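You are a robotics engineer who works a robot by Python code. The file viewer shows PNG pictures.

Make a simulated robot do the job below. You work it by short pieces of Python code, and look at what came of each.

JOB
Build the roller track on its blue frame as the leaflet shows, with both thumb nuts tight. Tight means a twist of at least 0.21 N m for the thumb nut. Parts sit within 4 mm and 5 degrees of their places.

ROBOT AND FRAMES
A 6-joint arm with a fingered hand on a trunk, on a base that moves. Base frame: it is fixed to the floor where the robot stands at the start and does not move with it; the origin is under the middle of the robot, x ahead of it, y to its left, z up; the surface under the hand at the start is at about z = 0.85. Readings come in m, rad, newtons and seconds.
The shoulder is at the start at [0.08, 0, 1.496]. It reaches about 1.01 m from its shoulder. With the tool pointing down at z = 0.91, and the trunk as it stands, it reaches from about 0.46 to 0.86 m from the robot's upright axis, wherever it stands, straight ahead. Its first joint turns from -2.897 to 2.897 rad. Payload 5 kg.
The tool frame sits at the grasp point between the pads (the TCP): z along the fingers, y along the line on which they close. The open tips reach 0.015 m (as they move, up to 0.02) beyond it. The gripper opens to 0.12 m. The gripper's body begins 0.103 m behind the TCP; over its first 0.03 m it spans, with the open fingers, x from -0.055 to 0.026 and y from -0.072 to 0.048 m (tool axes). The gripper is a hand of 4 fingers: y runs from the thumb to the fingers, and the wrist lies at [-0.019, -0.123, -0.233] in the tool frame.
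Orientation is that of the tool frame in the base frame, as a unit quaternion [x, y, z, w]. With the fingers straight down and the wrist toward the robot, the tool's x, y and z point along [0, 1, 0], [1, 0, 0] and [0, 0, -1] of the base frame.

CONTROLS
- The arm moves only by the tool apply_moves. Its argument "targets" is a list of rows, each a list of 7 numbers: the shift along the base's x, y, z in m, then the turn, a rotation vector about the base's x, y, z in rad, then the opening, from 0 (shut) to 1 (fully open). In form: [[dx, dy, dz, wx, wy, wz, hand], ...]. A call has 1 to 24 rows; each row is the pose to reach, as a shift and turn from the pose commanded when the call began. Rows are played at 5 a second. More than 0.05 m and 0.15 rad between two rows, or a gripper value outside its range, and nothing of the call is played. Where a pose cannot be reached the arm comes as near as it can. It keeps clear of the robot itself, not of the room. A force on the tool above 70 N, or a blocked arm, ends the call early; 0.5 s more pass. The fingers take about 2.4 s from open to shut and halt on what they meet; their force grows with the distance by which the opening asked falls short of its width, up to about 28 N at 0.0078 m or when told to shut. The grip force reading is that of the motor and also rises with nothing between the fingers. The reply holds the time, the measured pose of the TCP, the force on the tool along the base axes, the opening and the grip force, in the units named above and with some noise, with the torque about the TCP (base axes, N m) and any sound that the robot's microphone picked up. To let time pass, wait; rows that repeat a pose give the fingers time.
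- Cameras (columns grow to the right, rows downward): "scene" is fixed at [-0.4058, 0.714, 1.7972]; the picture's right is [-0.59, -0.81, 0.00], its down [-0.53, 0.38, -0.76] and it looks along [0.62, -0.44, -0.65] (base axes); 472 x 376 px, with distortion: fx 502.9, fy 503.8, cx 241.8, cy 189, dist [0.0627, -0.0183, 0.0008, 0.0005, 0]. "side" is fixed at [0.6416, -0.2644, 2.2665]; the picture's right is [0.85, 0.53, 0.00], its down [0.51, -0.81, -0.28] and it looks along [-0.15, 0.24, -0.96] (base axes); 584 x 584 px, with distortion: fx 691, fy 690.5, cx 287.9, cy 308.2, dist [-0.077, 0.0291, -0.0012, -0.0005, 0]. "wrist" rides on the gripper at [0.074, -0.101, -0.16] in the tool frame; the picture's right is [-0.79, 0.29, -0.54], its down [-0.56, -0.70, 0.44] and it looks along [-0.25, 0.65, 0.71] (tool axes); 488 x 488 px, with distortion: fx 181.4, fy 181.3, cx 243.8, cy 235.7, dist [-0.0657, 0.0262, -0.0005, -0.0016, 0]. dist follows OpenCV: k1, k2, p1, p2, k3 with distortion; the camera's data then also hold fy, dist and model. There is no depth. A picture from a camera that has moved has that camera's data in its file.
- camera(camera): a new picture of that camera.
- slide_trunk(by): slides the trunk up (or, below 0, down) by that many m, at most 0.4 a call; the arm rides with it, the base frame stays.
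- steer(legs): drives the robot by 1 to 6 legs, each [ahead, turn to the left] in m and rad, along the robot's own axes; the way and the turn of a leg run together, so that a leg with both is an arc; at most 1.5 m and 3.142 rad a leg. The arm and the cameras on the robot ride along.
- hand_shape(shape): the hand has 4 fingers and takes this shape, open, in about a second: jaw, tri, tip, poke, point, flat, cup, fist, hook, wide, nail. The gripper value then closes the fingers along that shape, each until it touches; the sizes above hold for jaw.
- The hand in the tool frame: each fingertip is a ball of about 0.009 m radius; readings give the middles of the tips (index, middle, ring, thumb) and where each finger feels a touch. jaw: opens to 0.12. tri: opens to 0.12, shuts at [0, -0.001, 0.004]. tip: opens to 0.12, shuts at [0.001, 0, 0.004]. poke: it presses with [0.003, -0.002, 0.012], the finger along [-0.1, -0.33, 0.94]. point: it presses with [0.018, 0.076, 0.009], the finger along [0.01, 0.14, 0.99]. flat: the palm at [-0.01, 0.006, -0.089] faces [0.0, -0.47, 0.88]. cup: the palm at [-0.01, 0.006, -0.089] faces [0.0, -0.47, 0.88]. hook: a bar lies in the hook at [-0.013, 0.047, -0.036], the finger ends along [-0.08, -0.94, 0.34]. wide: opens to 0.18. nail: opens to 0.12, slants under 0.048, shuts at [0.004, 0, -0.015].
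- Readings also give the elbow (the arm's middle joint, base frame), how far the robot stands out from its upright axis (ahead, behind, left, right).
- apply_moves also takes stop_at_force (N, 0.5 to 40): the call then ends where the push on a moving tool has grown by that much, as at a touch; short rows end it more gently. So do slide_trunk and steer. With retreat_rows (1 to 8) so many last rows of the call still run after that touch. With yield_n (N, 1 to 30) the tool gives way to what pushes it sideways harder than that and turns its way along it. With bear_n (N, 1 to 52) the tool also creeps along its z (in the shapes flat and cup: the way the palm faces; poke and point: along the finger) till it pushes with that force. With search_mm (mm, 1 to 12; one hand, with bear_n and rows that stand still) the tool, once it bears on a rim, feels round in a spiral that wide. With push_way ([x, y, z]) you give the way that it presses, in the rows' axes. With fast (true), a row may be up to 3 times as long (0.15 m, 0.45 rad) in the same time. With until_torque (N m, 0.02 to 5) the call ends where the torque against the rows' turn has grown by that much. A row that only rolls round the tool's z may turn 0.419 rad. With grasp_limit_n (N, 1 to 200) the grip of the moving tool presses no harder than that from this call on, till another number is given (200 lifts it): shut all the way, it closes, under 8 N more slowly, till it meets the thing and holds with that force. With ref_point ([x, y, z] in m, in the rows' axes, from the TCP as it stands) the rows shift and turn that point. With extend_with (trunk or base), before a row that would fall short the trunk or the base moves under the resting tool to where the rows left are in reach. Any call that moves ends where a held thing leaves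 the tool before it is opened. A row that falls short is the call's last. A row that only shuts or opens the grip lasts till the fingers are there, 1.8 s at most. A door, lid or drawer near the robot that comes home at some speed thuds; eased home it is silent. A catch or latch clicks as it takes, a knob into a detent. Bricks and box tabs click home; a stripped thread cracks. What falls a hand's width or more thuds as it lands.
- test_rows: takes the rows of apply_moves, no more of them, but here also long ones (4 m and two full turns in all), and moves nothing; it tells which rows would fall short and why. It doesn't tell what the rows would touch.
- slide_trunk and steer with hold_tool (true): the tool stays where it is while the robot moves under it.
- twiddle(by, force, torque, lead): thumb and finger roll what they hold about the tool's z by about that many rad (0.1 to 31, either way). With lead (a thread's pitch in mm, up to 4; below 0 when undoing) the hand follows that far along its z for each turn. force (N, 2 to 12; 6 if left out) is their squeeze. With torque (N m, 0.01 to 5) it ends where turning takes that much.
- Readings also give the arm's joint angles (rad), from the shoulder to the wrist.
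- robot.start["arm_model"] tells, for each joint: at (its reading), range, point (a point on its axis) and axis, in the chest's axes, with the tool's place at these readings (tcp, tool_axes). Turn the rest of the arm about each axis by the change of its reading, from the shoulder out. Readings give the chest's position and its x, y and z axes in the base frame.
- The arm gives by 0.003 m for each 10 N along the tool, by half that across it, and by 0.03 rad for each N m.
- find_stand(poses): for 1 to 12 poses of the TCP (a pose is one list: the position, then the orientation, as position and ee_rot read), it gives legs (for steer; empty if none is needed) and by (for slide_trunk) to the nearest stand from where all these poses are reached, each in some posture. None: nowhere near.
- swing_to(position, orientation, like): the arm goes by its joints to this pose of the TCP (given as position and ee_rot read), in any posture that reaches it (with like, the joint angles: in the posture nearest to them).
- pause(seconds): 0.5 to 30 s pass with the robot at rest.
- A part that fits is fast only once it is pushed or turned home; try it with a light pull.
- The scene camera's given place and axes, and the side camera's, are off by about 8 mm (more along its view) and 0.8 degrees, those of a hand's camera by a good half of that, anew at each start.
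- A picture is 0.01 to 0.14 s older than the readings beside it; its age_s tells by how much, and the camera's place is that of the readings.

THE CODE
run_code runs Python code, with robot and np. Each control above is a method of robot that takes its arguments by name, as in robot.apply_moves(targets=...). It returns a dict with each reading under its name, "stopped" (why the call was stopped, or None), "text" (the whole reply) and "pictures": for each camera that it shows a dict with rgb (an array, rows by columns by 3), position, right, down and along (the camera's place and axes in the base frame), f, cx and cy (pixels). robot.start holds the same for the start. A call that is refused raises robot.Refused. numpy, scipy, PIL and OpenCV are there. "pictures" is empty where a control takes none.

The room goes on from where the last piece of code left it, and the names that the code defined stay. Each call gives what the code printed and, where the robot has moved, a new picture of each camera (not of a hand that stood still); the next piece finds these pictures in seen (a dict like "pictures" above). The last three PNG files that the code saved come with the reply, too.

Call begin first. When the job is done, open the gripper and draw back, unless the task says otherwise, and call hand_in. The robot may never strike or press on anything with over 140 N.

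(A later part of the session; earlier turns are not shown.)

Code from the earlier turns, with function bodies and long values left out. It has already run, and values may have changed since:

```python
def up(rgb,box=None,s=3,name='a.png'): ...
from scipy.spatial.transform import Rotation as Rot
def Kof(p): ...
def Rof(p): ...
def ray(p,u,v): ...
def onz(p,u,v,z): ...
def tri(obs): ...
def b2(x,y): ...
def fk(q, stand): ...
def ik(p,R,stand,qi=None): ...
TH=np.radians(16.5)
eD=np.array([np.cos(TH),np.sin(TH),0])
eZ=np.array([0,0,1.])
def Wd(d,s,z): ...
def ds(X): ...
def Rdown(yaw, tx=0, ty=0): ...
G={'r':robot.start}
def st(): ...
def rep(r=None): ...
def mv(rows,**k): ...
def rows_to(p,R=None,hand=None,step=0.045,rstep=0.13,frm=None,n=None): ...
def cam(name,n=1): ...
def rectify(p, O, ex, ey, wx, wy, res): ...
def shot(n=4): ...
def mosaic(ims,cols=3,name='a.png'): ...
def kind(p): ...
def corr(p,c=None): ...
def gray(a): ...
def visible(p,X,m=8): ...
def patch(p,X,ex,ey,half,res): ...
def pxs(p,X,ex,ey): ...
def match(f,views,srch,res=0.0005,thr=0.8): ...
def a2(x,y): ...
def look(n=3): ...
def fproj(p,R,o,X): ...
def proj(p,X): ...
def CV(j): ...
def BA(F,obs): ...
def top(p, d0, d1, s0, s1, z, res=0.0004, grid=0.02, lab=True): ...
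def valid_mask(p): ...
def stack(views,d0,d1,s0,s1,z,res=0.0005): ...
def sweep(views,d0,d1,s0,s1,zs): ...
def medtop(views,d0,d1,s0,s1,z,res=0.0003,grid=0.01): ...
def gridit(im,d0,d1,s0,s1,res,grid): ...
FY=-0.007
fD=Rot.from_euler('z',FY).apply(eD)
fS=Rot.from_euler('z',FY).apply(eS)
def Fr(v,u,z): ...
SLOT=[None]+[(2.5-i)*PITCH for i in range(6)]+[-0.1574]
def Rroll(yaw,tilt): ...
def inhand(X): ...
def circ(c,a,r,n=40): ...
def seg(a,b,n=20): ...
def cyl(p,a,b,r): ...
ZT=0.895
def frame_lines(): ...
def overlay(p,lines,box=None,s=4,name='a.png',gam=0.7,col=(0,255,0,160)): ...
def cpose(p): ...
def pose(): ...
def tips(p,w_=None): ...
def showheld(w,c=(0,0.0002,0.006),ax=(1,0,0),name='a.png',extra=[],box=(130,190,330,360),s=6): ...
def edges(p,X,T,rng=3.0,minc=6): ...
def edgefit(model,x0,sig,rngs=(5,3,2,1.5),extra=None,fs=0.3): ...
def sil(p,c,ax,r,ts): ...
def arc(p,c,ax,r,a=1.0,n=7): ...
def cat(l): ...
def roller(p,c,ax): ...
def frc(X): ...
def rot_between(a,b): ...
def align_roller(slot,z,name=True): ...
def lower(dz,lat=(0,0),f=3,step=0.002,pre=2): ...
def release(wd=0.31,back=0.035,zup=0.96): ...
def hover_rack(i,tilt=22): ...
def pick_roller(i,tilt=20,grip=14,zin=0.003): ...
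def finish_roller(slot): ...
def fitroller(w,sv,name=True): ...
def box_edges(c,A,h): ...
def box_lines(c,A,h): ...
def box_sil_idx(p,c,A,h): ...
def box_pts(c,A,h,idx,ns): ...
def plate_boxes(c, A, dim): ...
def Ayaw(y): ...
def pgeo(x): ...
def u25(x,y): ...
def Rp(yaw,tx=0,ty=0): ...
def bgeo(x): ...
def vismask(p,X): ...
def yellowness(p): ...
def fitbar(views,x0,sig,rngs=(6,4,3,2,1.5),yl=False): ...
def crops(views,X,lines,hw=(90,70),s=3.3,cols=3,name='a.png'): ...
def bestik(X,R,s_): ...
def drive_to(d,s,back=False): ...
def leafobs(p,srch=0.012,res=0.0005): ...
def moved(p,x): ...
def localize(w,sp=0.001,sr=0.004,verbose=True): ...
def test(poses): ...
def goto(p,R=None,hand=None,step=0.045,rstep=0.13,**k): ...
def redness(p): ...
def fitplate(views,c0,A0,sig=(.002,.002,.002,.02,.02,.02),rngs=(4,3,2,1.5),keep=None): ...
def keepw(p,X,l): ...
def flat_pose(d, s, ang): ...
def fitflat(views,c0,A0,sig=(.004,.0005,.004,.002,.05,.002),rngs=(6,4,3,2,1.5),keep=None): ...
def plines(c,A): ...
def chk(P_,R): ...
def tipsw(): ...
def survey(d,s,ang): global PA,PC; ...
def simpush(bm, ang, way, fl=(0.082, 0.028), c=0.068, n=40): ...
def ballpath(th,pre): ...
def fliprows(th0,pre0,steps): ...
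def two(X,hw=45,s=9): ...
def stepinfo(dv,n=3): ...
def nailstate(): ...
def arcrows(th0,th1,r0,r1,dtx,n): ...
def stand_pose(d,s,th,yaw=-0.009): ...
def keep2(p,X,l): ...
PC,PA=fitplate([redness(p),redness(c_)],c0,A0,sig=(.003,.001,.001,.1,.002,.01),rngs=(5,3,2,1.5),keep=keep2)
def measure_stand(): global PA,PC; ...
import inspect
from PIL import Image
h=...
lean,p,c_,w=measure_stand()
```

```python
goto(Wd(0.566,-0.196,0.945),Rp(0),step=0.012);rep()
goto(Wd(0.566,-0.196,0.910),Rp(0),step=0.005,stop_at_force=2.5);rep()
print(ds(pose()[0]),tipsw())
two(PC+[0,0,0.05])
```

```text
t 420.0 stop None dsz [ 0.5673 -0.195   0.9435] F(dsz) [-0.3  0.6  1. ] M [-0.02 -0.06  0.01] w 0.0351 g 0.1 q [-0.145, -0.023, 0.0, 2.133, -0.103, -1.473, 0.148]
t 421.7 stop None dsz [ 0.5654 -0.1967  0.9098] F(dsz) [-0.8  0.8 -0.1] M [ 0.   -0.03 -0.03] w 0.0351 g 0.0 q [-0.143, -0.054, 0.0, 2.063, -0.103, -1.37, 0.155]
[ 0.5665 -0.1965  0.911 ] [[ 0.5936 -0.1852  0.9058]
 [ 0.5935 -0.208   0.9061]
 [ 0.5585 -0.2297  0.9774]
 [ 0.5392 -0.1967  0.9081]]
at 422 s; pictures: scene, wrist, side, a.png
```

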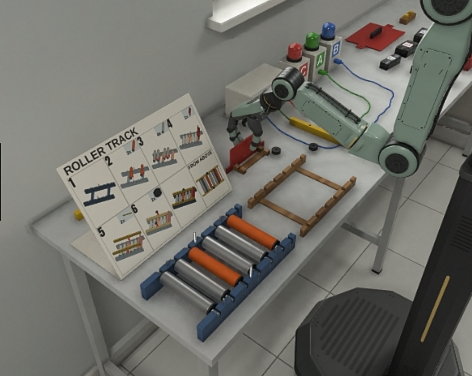

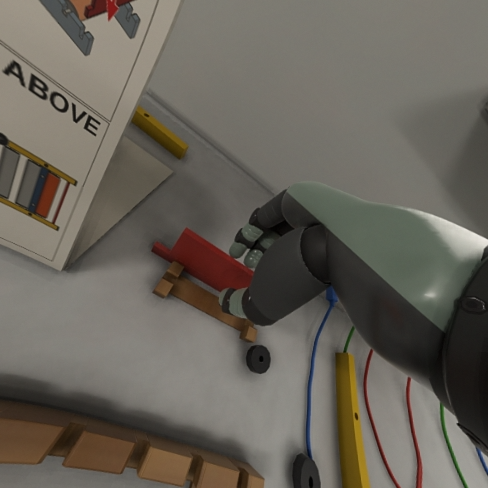

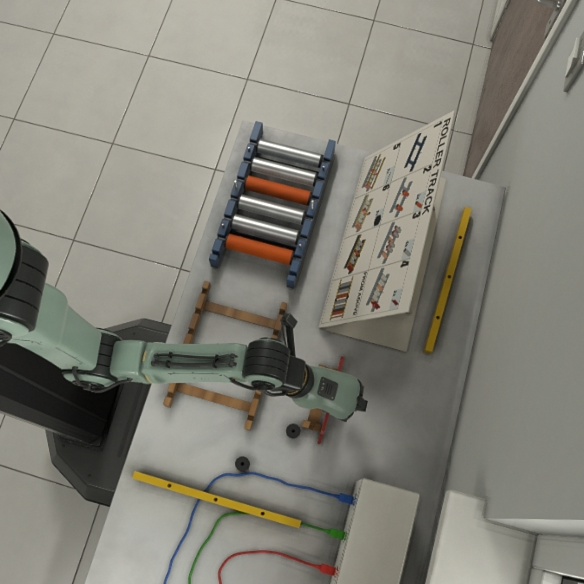

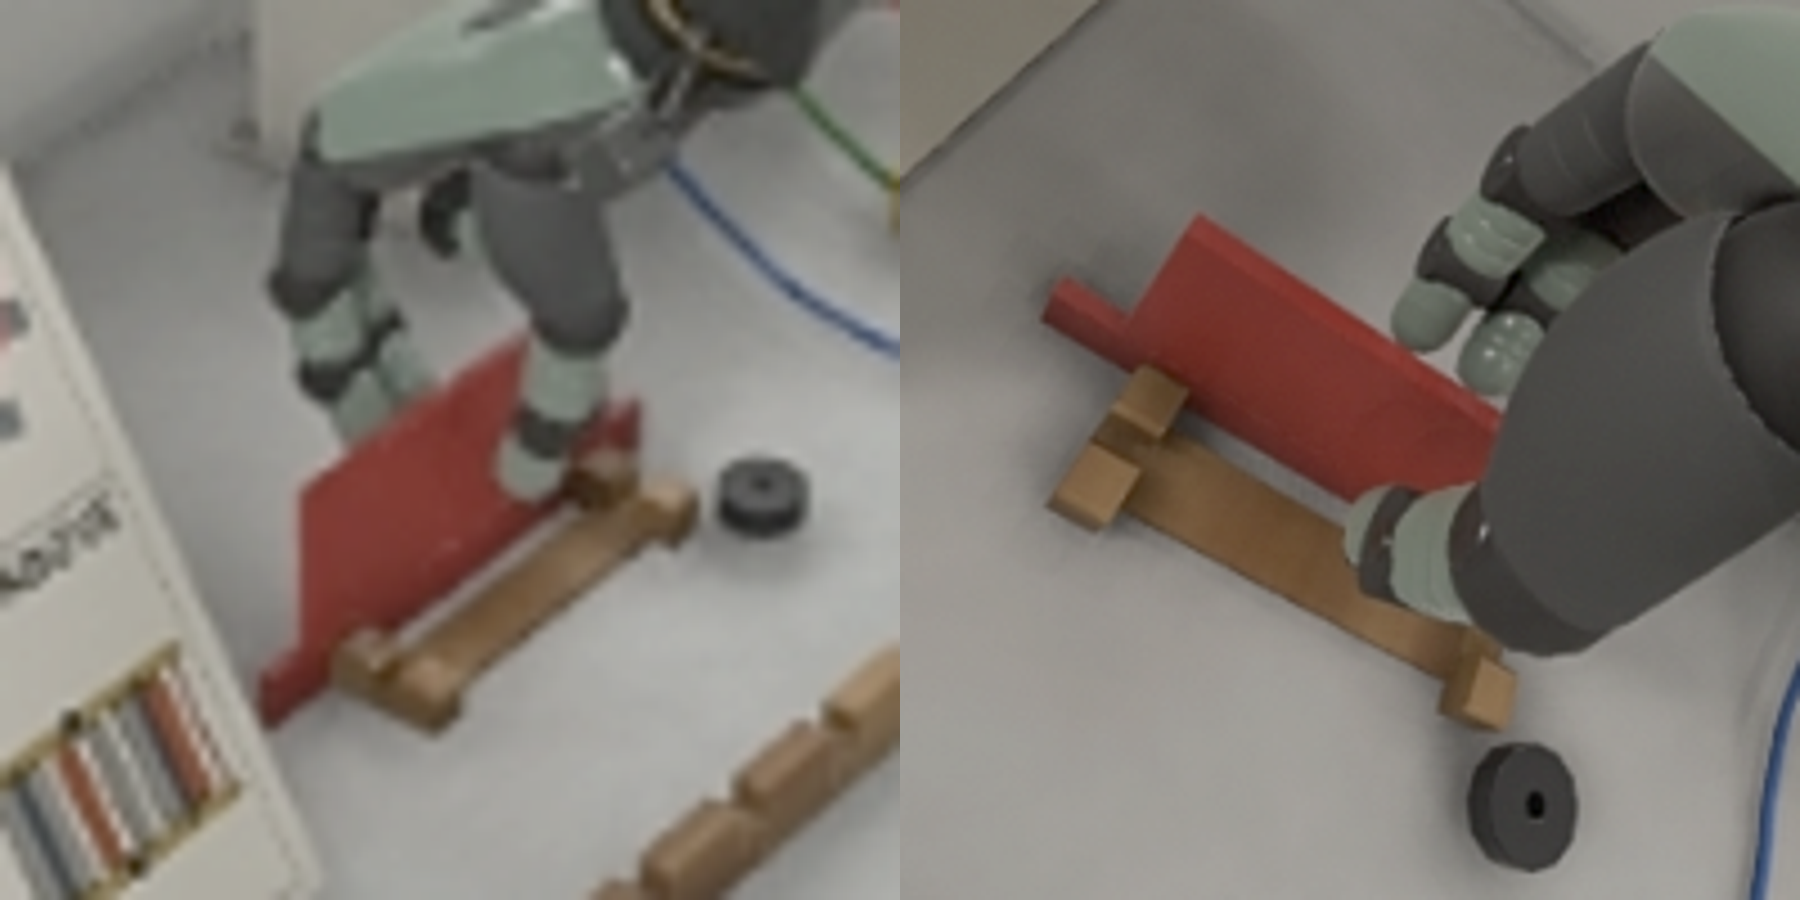

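```python
r=mv([[0,0,0,0,0,0,0.14]]*2,grasp_limit_n=12);rep();print(r['fingertips'])
r=mv([[0,0,0,0,0,0,0.0]]*3,grasp_limit_n=12);rep();print(r['text'])
two(PC+[0,0,0.05])
```

```text
t 422.9 stop None dsz [ 0.5652 -0.1966  0.9098] F(dsz) [0. 0. 1.] M [-0.01  0.01  0.03] w 0.0174 g 0.0 q [-0.143, -0.056, 0.0, 2.063, -0.103, -1.37, 0.155]
[[0.0118, 0.0167, 0.0053], [-0.0112, 0.0168, 0.005], [-0.0333, -0.0079, -0.0663], [0.0002, -0.0189, 0.0029]]
t 424.4 stop None dsz [ 0.5655 -0.1965  0.9093] F(dsz) [0.7 0.1 0.8] M [ 0.01 -0.03  0.03] w 0.0015 g 12.4 q [-0.143, -0.056, 0.0, 2.063, -0.103, -1.368, 0.155]
clock: 424.4
position: [0.598, -0.0278, 0.9093]
ee_rot: [0.599, 0.801, 0.0, 0.0]
contact_force: [0.6, 0.3, 0.8]
mean force: [0.29, 0.16, 0.11]
moment: [0.02, -0.03, 0.03]
width: 0.0015
grip_force: 12.4
shape: tri
fingertips: [[0.0108, 0.0081, 0.0046], [-0.0114, 0.0077, 0.0056], [-0.0328, -0.0077, -0.0719], [-0.0001, -0.012, 0.0026]]
touch: [[0.0105, 0.0011, 0.0059], [-0.0122, 0.0009, 0.0055], -, [0.0, -0.0053, 0.0022]]
joint angles: [-0.143, -0.056, 0.0, 2.063, -0.103, -1.368, 0.155]
elbow: [0.193, -0.2222, 1.0346]
joints allow a turn about the tool's z of: [1.222, -1.745]
trunk travel left (down, up): [-0.723, 0.117]
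robot x, y, heading: [0.1023, -0.2516, 0.309]
stands out: [0.598, 0.296, 0.338, 0.338]
chest position: [0.1041, -0.2548, 1.4437]
chest axes: [[0.9521, 0.3059, -0.0002], [-0.3059, 0.9521, -0.0001], [0.0001, 0.0001, 1.0]]
at 424 s; pictures: scene, wrist, side, a.png
```

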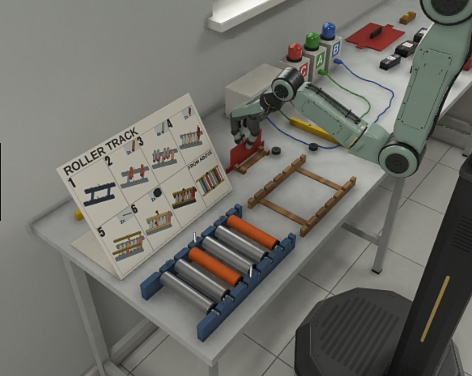

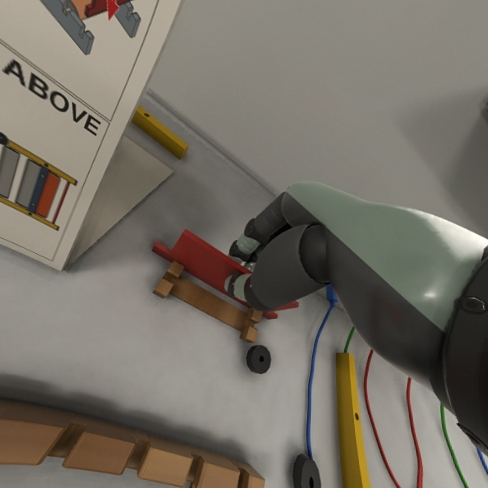

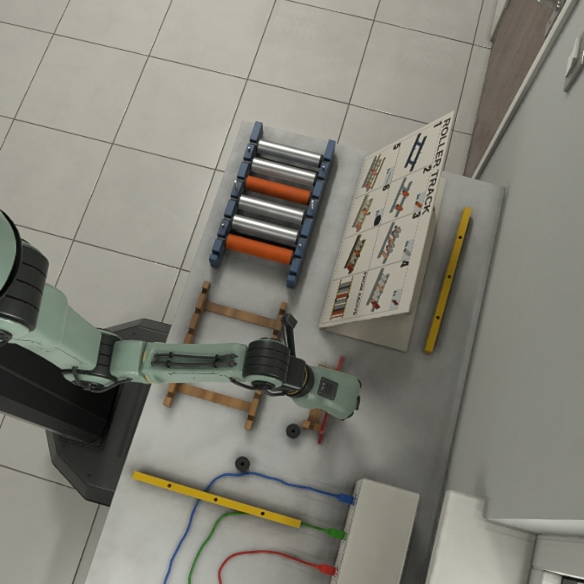

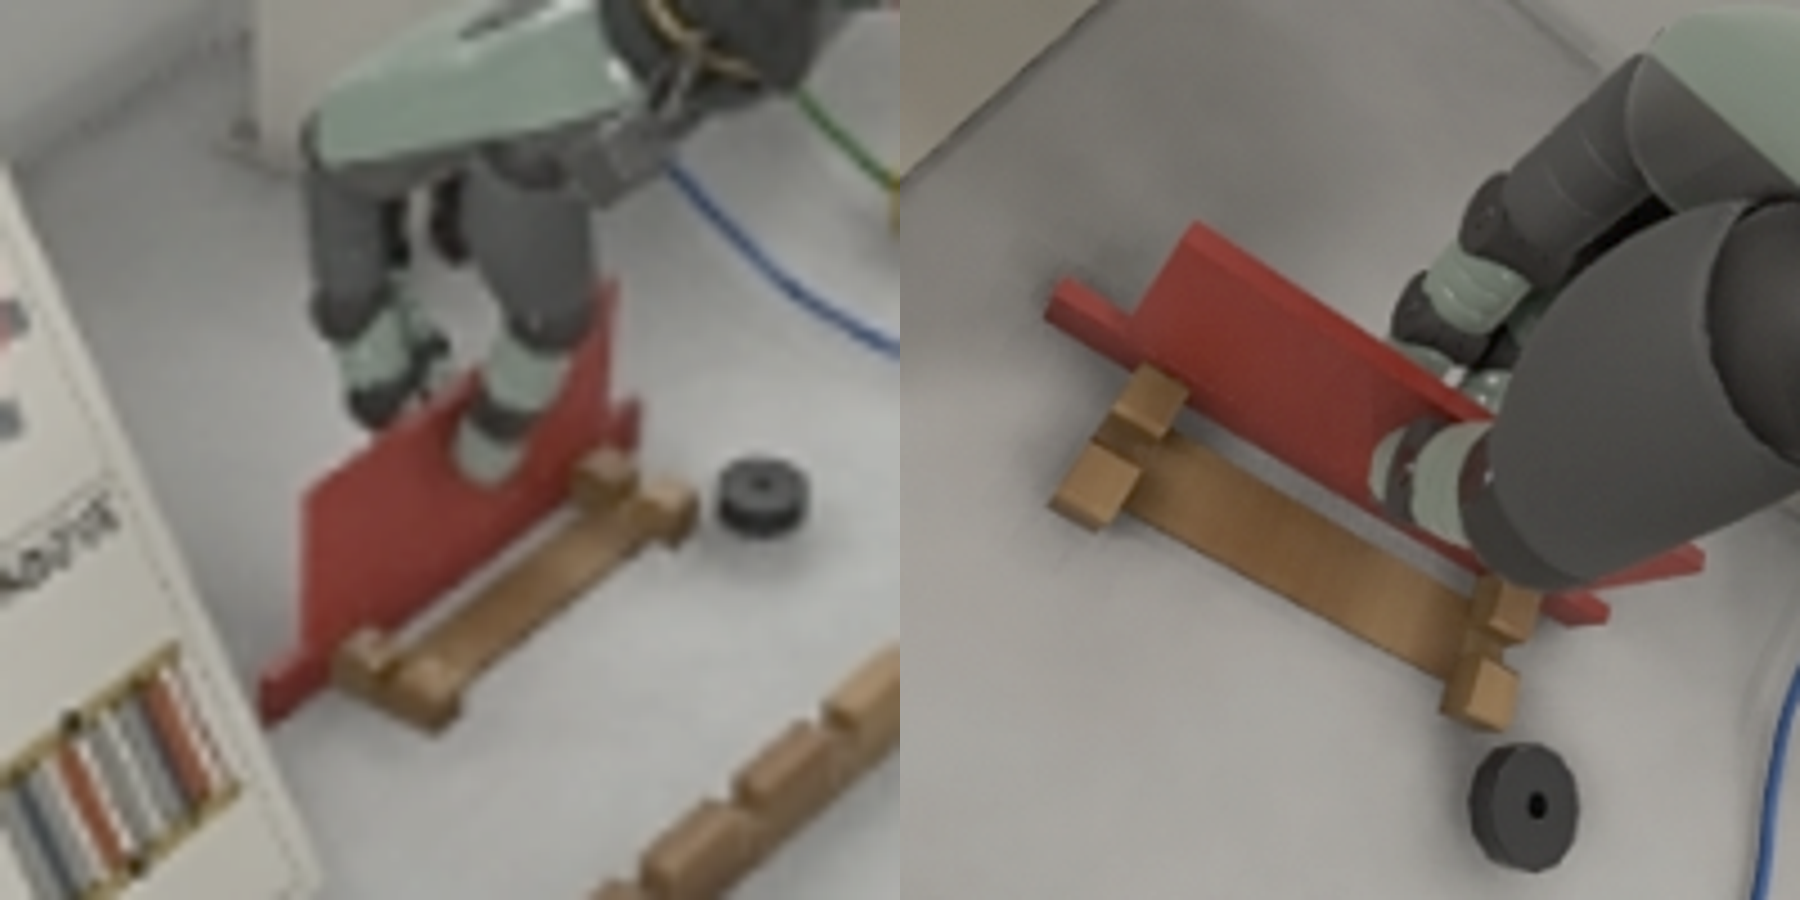

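```python
p,R=pose();goto(p+[0,0,0.008]+0.001*eD,None,step=0.002,stop_at_force=4);rep()
p,R=pose();goto(p+[0,0,0.03]+0.003*eD,None,step=0.006);rep();print(G['r']['fingertips'],G['r'].get('touch'))
two(PC+[0,0,0.08])
```

```text
t 425.8 stop None dsz [ 0.5655 -0.1977  0.918 ] F(dsz) [ 0.7  0.1 -1.8] M [-0.   -0.01  0.03] w 0.001 g 12.0 q [-0.141, -0.047, 0.0, 2.08, -0.103, -1.395, 0.152]
t 427.4 stop None dsz [ 0.5696 -0.1965  0.9489] F(dsz) [-0.3 -0.2 -1.6] M [ 0.03 -0.02 -0.01] w 0.001 g 12.0 q [-0.141, -0.01, 0.0, 2.136, -0.101, -1.487, 0.143]
[[0.0108, 0.0081, 0.0046], [-0.0099, 0.0082, 0.0042], [-0.0336, -0.0047, -0.0774], [-0.0001, -0.012, 0.0026]] [[0.0113, 0.0008, 0.005], [-0.0114, 0.0002, 0.0056], None, [-0.0003, -0.0053, 0.0025]]
at 427 s; pictures: scene, wrist, side, a.png
```

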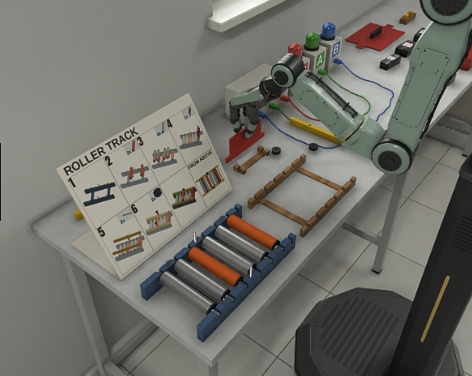

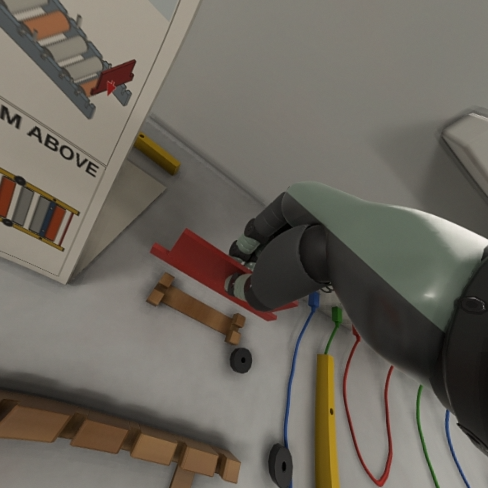

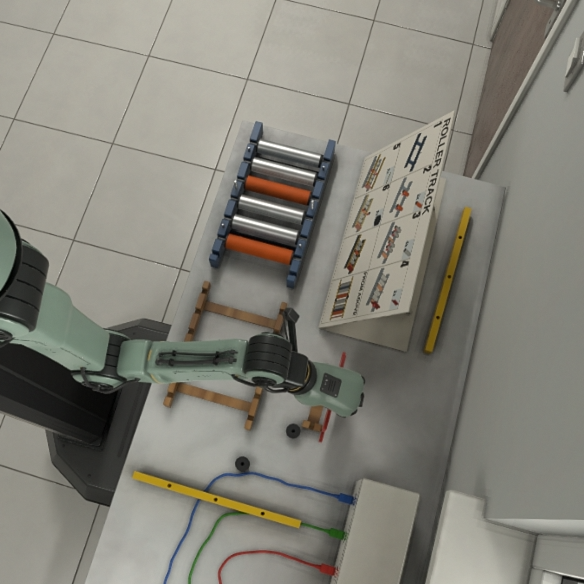

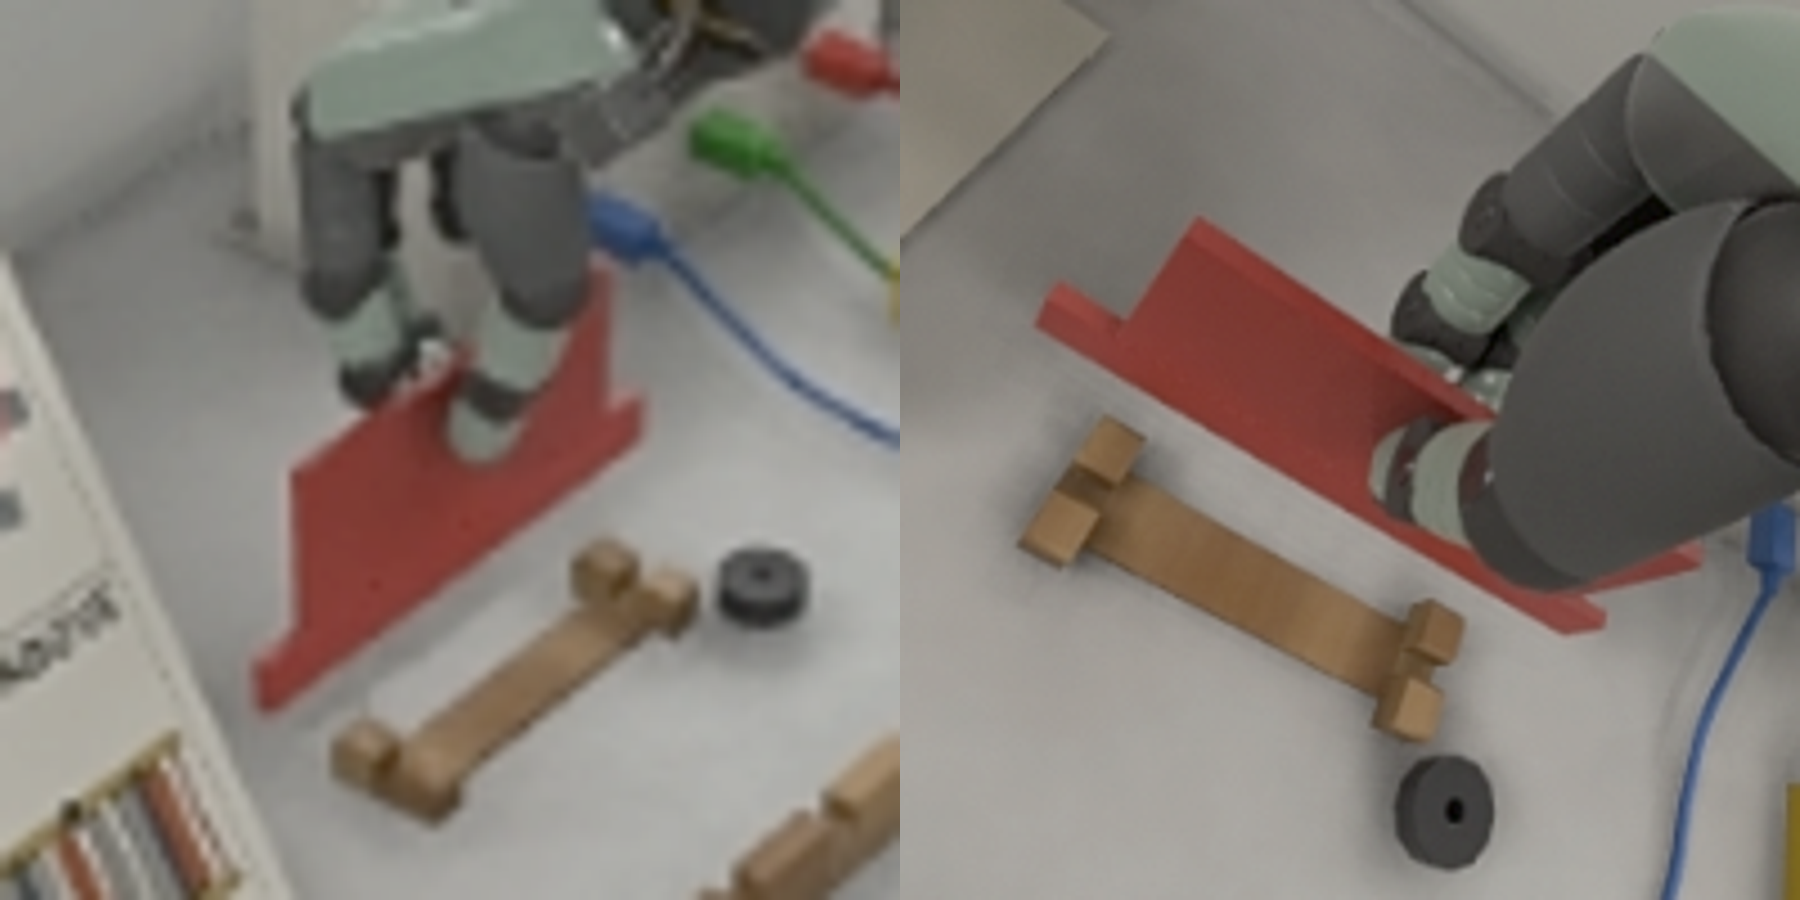

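```python
G['r']=robot.slide_trunk(by=0.09);rep()
G['r']=robot.steer(legs=[[-0.18,0]]);rep();print(ds([*G['r']['robot x, y, heading'][:2],0]),G['r']['robot x, y, heading'][2]-TH,G['r'].get('touch'))
for y in (np.pi/2,):
    print(test([(Fr(0,SLOT[7],1.02),Rp(y+FY)),(Fr(0,SLOT[7],0.93),Rp(y+FY))]))
    print(bestik(Fr(0,SLOT[7],0.93),Rp(y+FY),st()))
```

```text
t 429.0 stop None dsz [ 0.5709 -0.1969  1.0377] F(dsz) [ 1.   0.  -1.8] M [ 0.01  0.02 -0.02] w 0.001 g 12.0 q [-0.141, -0.01, 0.0, 2.133, -0.101, -1.487, 0.141]
t 431.0 stop None dsz [ 0.3876 -0.2004  1.0399] F(dsz) [-1.1 -0.5 -1.9] M [-0.02 -0.    0.02] w 0.0009 g 11.8 q [-0.14, -0.009, 0.0, 2.135, -0.101, -1.487, 0.141]
[-0.157  -0.2757  0.    ] 0.024020673420935612 [[0.0115, 0.0012, 0.005], [-0.0107, 0.0009, 0.0047], None, [-0.0001, -0.0045, 0.0031]]
every row is in reach
fingertips at the last pose, as now bent (base frame): [[0.3, 0.133, 0.925], [0.321, 0.14, 0.925], [0.346, 0.133, 1.008], [0.316, 0.117, 0.927]]
(array([-0.3894,  0.221 ,  0.    ,  1.5177,  0.5855, -1.4619, -1.1323]), np.float64(7.709527453198681e-10), np.float64(0.545239487840375))
at 431 s; pictures: scene, wrist, side
```

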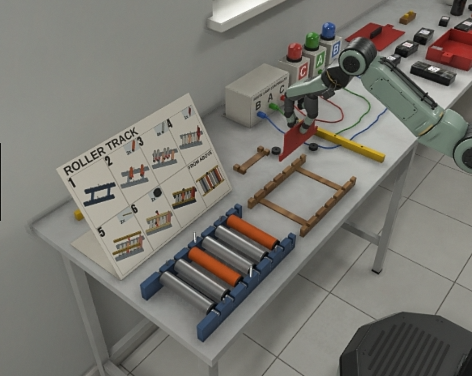

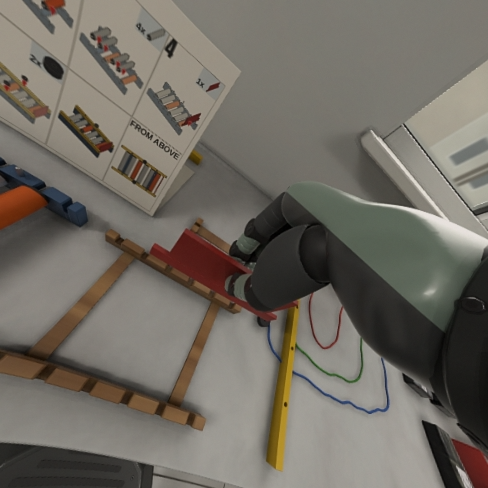

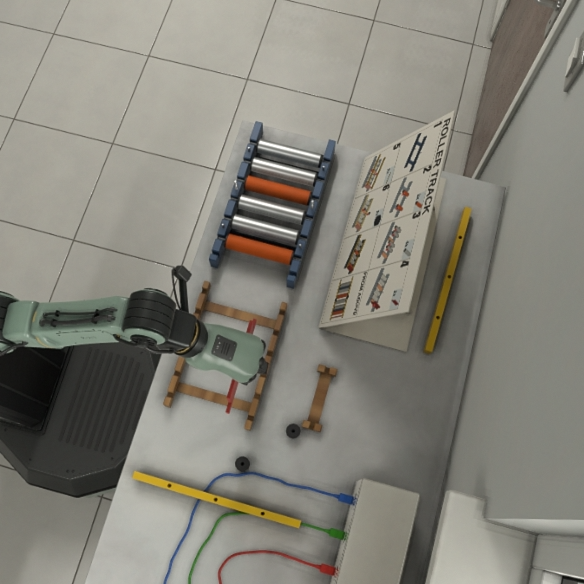

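```python
goto(Fr(0,SLOT[7]-0.01,1.02),Rp(np.pi/2+FY),step=0.025,rstep=0.1);rep()
goto(Fr(0,SLOT[7],0.985),Rp(np.pi/2+FY),step=0.012);rep()
w=look(3);pw=corr(w);c_=corr(cam('scene',3));s_=corr(cam('side',3))
P_,R=pose()
# plate in tool frame: axis0 along tool x, up = -tool z
Ain=np.array([[1,0,0],[0,-1,0],[0,0,-1.]]);cin=np.array([0,-0.003,0.061])
QC,QA=P_+R@cin,R@Ain
crops([pw,c_,s_],QC+[0,0,0.01],plines(QC,QA)+frame_lines(),hw=(80,70),s=4,cols=3)
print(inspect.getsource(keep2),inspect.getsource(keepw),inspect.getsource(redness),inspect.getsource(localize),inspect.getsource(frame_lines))
```

```text
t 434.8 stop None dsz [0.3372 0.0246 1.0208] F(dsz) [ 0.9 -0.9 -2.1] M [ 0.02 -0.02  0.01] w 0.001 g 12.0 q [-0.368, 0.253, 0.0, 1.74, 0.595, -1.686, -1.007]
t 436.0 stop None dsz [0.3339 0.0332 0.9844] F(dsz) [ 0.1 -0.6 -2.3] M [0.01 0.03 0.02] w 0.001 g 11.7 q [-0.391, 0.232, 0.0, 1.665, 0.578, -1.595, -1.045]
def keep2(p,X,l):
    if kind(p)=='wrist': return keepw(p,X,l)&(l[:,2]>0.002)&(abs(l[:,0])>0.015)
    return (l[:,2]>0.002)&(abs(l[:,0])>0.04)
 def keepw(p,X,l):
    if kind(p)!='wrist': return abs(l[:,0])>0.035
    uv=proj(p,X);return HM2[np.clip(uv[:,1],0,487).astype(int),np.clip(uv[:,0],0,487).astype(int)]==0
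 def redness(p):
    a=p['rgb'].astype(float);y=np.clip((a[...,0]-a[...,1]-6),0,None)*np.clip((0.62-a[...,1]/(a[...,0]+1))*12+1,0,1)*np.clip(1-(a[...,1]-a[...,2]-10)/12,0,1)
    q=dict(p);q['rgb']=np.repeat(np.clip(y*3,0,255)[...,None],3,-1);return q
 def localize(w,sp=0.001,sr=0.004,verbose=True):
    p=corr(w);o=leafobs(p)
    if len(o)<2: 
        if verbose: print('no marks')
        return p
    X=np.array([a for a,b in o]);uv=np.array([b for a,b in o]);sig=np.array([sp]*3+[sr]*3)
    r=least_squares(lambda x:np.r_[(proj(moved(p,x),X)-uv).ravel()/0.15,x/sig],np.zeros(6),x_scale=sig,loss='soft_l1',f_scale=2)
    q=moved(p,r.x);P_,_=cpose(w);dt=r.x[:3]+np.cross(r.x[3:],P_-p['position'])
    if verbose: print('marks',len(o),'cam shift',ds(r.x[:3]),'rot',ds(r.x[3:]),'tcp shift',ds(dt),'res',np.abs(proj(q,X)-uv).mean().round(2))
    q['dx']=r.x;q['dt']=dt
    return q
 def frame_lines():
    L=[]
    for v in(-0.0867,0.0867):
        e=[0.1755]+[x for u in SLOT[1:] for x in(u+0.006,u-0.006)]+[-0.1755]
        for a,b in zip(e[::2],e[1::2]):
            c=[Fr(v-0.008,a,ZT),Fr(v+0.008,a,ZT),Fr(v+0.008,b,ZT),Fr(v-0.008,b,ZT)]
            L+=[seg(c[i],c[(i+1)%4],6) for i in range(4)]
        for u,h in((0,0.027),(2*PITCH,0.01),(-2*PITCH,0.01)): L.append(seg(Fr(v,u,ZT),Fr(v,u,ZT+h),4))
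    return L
at 436 s; pictures: scene, wrist, side, a.png
```

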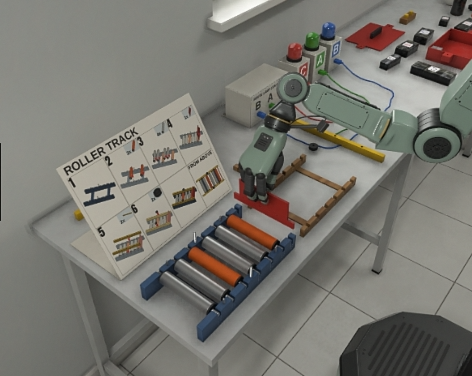

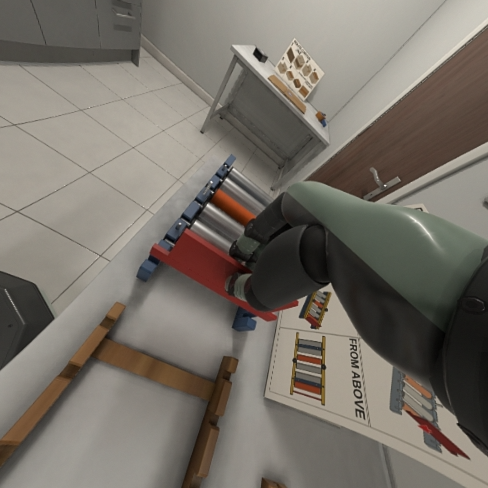

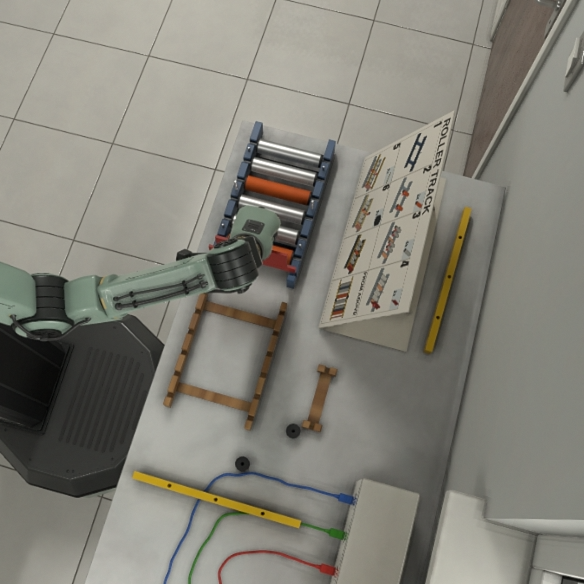

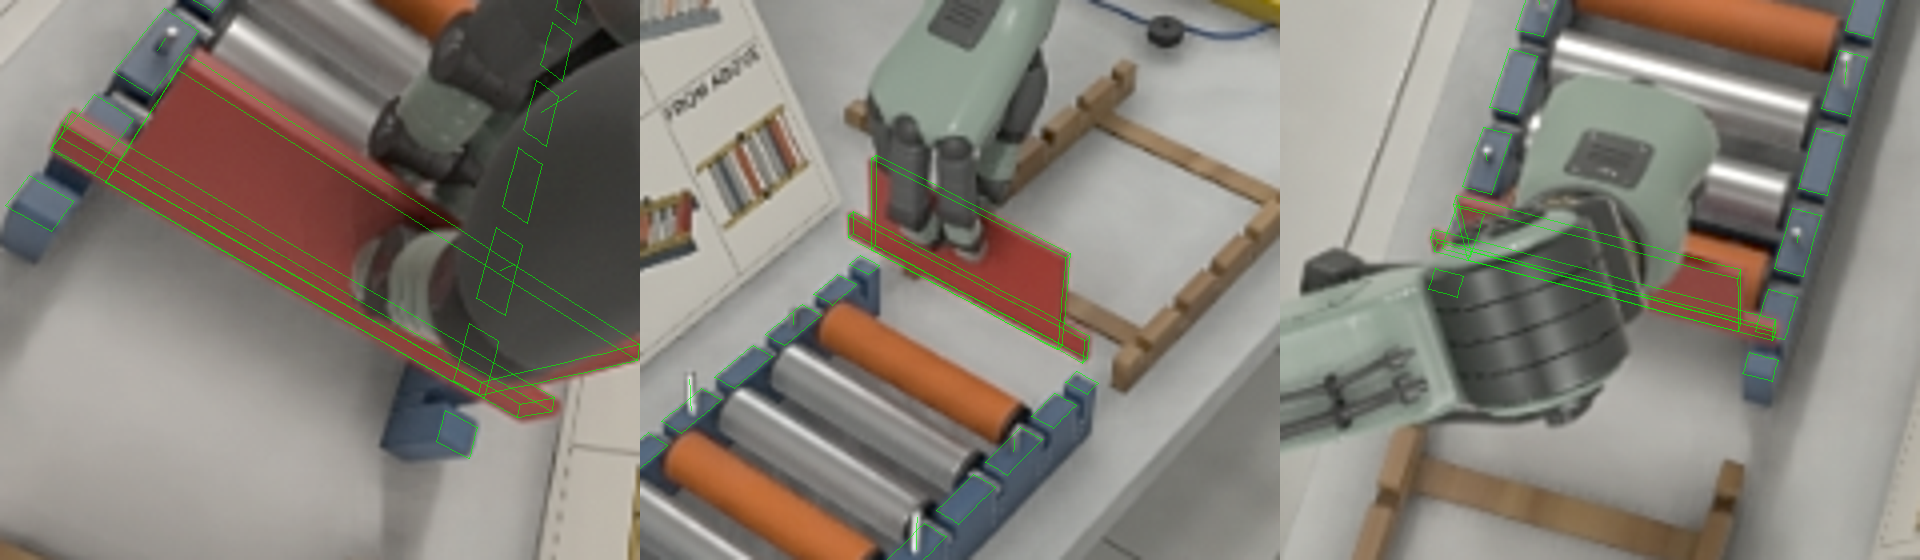

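```python
def keep3(p,X,l):
    if kind(p)=='wrist': return keepw(p,X,l)&(abs(l[:,0])>0.03)
    return (abs(l[:,0])>0.045)|(l[:,2]<0.01)
def meas_held(QC,QA,show=True):
    w=look(2);pw=localize(w);c_=corr(cam('scene',2))
    for i in range(2): QC,QA=fitplate([redness(pw),redness(c_)],QC,QA,sig=(.003,.003,.003,.1,.05,.05),rngs=(3,2,1.5),keep=keep3)
    ax=QA[:,0]*np.sign(QA[:,0]@fD)
    print('bottom mid',frc(QC),'ends',frc(QC-0.0867*ax),frc(QC+0.0867*ax),'lean',np.degrees(QA[:,2]@fS),'tool',w['R'].T@(QC-w['tcp']),'F',ds(G['r']['mean force']))
    if show: crops([pw,c_],QC+[0,0,0.005],plines(QC,QA)+frame_lines(),hw=(80,60),s=6,cols=2)
    return QC,QA,w,pw,c_
QC,QA,w,pw,c_=meas_held(QC,QA)
```

```text
marks 2 cam shift [-0.     -0.     -0.0002] rot [-0.0002  0.0008 -0.0002] tcp shift [-0.0001 -0.0001 -0.0003] res 0.01
plate dx [ 0.      0.0012  0.0011  0.0522 -0.0063  0.0006] res 0.1
plate dx [ 0.      0.      0.      0.0002  0.0002 -0.    ] res 0.09
bottom mid [-0.0003 -0.1625  0.925 ] ends [-0.087  -0.1626  0.9253] [ 0.0864 -0.1624  0.9246] lean 3.209243828776111 tool [-0.0001 -0.0042  0.0599] F [-0.0934 -0.1392 -2.11  ]
at 437 s; pictures: scene, wrist, side, a.png
```

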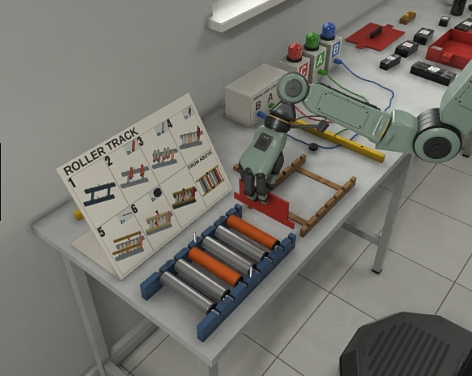

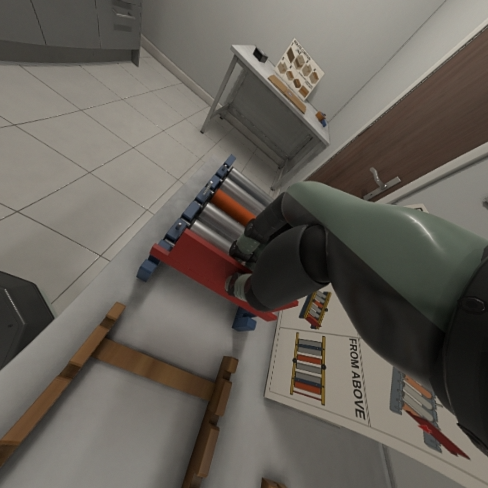

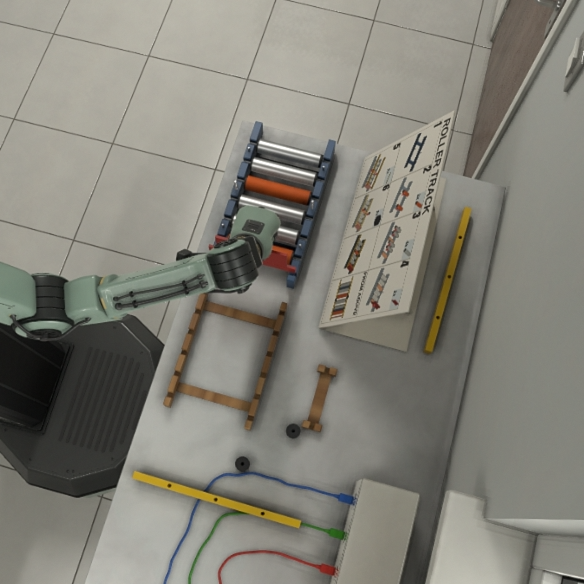

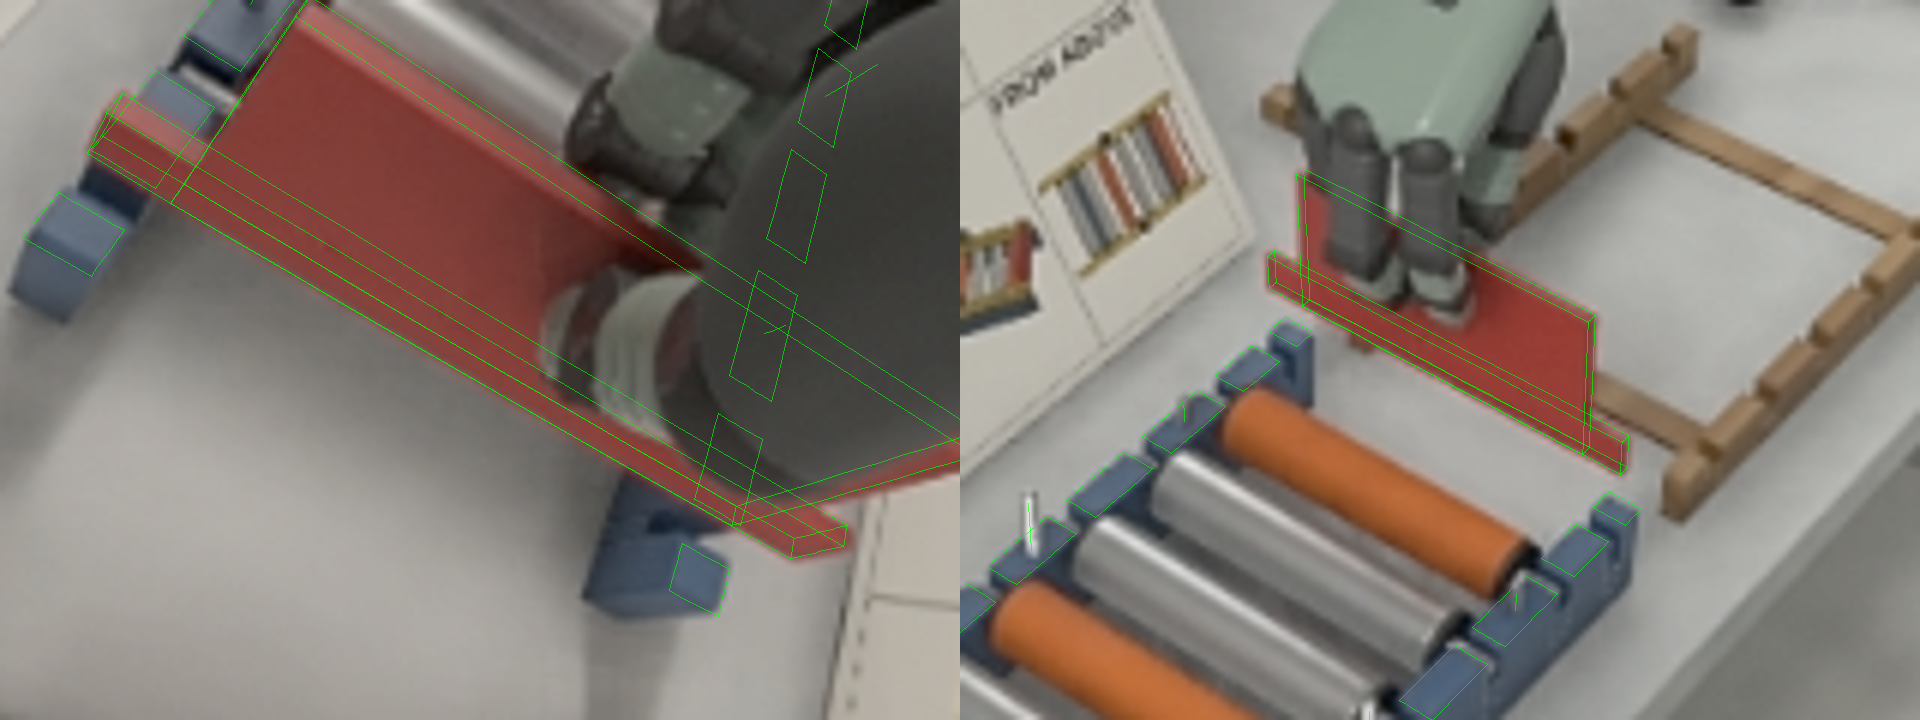

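```python
def place_to(QC,QA,w,Xt,At,**k):
    # move hand so held frame (QC,QA) goes to (Xt,At)
    dR=At@QA.T;Rn=dR@w['R'];Pn=Xt+dR@(w['tcp']-QC)
    return goto(Pn,Rn,**k)
sg=np.sign(QA[:,0]@fD);At=np.c_[sg*fD,sg*fS,eZ];print(np.linalg.det(At),np.degrees(Rot.from_matrix(At@QA.T).as_rotvec()))
place_to(QC,QA,w,Fr(0,SLOT[7],ZT+0.006),At,step=0.008,rstep=0.03);rep()
QC,QA,w,pw,c_=meas_held(Fr(0,SLOT[7],ZT+0.006),At)
```

```text
0.9999999999999999 [ 3.1497  0.6659 -0.0589]
t 437.9 stop None dsz [0.3341 0.0362 0.9601] F(dsz) [-0.2  1.2 -2.4] M [-0.01  0.02  0.02] w 0.001 g 11.6 q [-0.37, 0.206, 0.0, 1.606, 0.635, -1.504, -1.114]
marks 2 cam shift [ 0.0001  0.001  -0.0006] rot [0.0018 0.0023 0.0047] tcp shift [-0.0007  0.0016 -0.0005] res 0.05
plate dx [ 0.0005  0.0001 -0.0011  0.0065  0.001   0.0018] res 0.07
plate dx [ 0.      0.     -0.      0.0001 -0.0001 -0.0001] res 0.07
bottom mid [-0.0005 -0.1575  0.8999] ends [-0.0872 -0.1576  0.8998] [ 0.0862 -0.1573  0.9   ] lean 0.37676098523710283 tool [ 0.0006 -0.0023  0.0613] F [-0.066  -0.2933 -1.91  ]
at 438 s; pictures: scene, wrist, side, a.png
```

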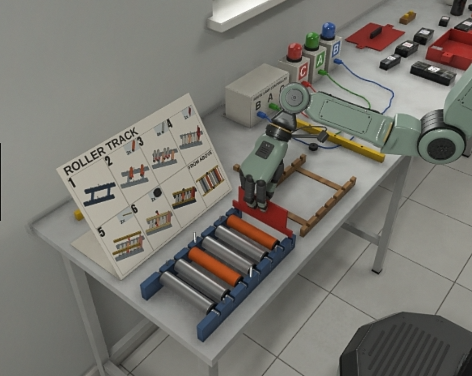

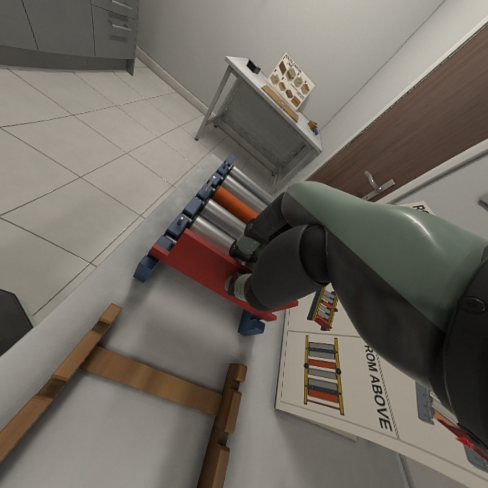

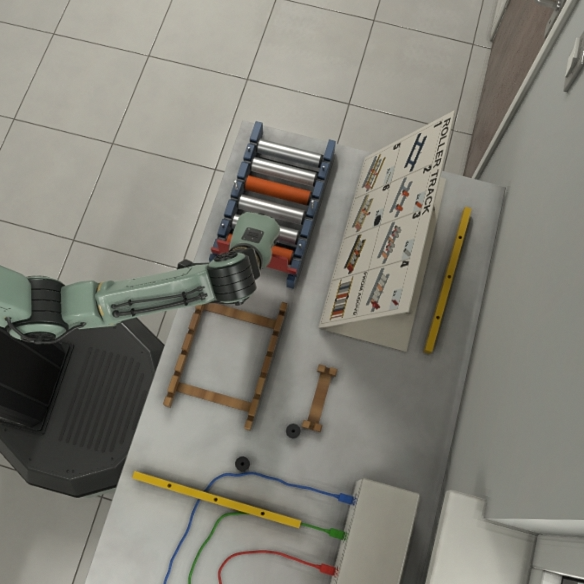

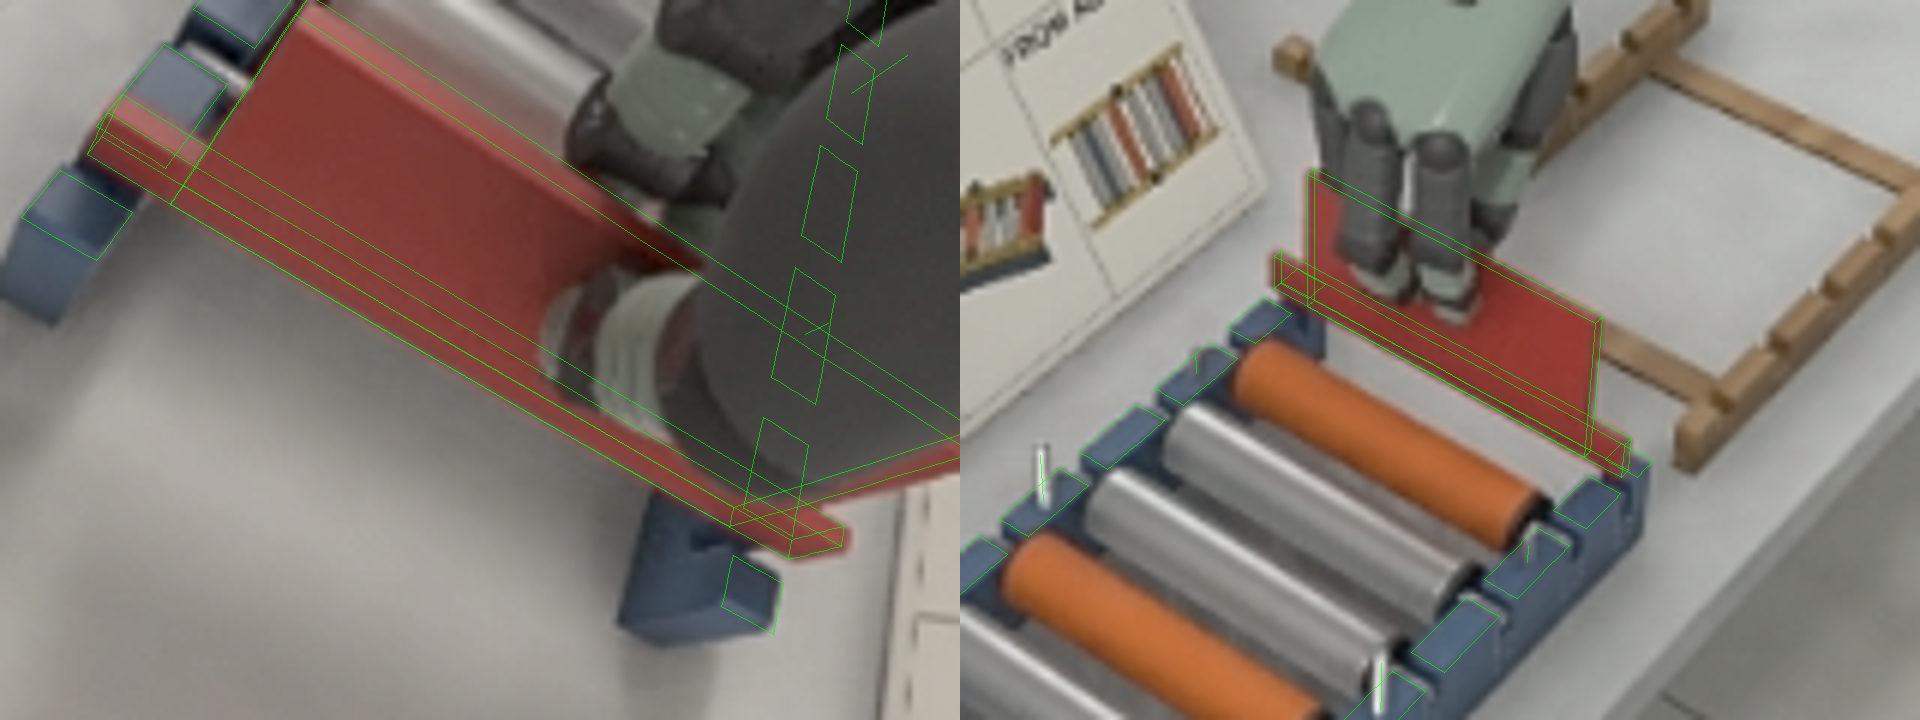

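```python
z0=pose()[0][2]
lower(0.030,lat=(0.0004,0),f=3,step=0.002)
dz=z0-pose()[0][2];print('went',dz)
QC,QA,w,pw,c_=meas_held(QC-[0,0,dz],QA)
```

```text
t 441.8 stop stopped in row 14: the force on the tool changed by as much as was asked; the commanded pose now lies on the row's line, as far along as the tool got dsz [0.3359 0.036  0.9366] F(dsz) [ 0.7  0.1 -1. ] M [0.   0.   0.02] w 0.0013 g 12.0 q [-0.37, 0.201, 0.0, 1.545, 0.637, -1.449, -1.154]
went 0.026481377078767077
no marks
plate dx [ 0.0008  0.0007  0.0015 -0.0202 -0.0044 -0.0043] res 0.07
plate dx [ 0.     -0.      0.     -0.      0.0003  0.0001] res 0.06
bottom mid [-0.0013 -0.1582  0.8749] ends [-0.088  -0.1579  0.8752] [ 0.0854 -0.1584  0.8747] lean -0.7851095655829518 tool [-0.0001 -0.0048  0.0599] F [-0.4023 -0.2667 -0.91  ]
at 442 s; pictures: scene, wrist, side, a.png
```

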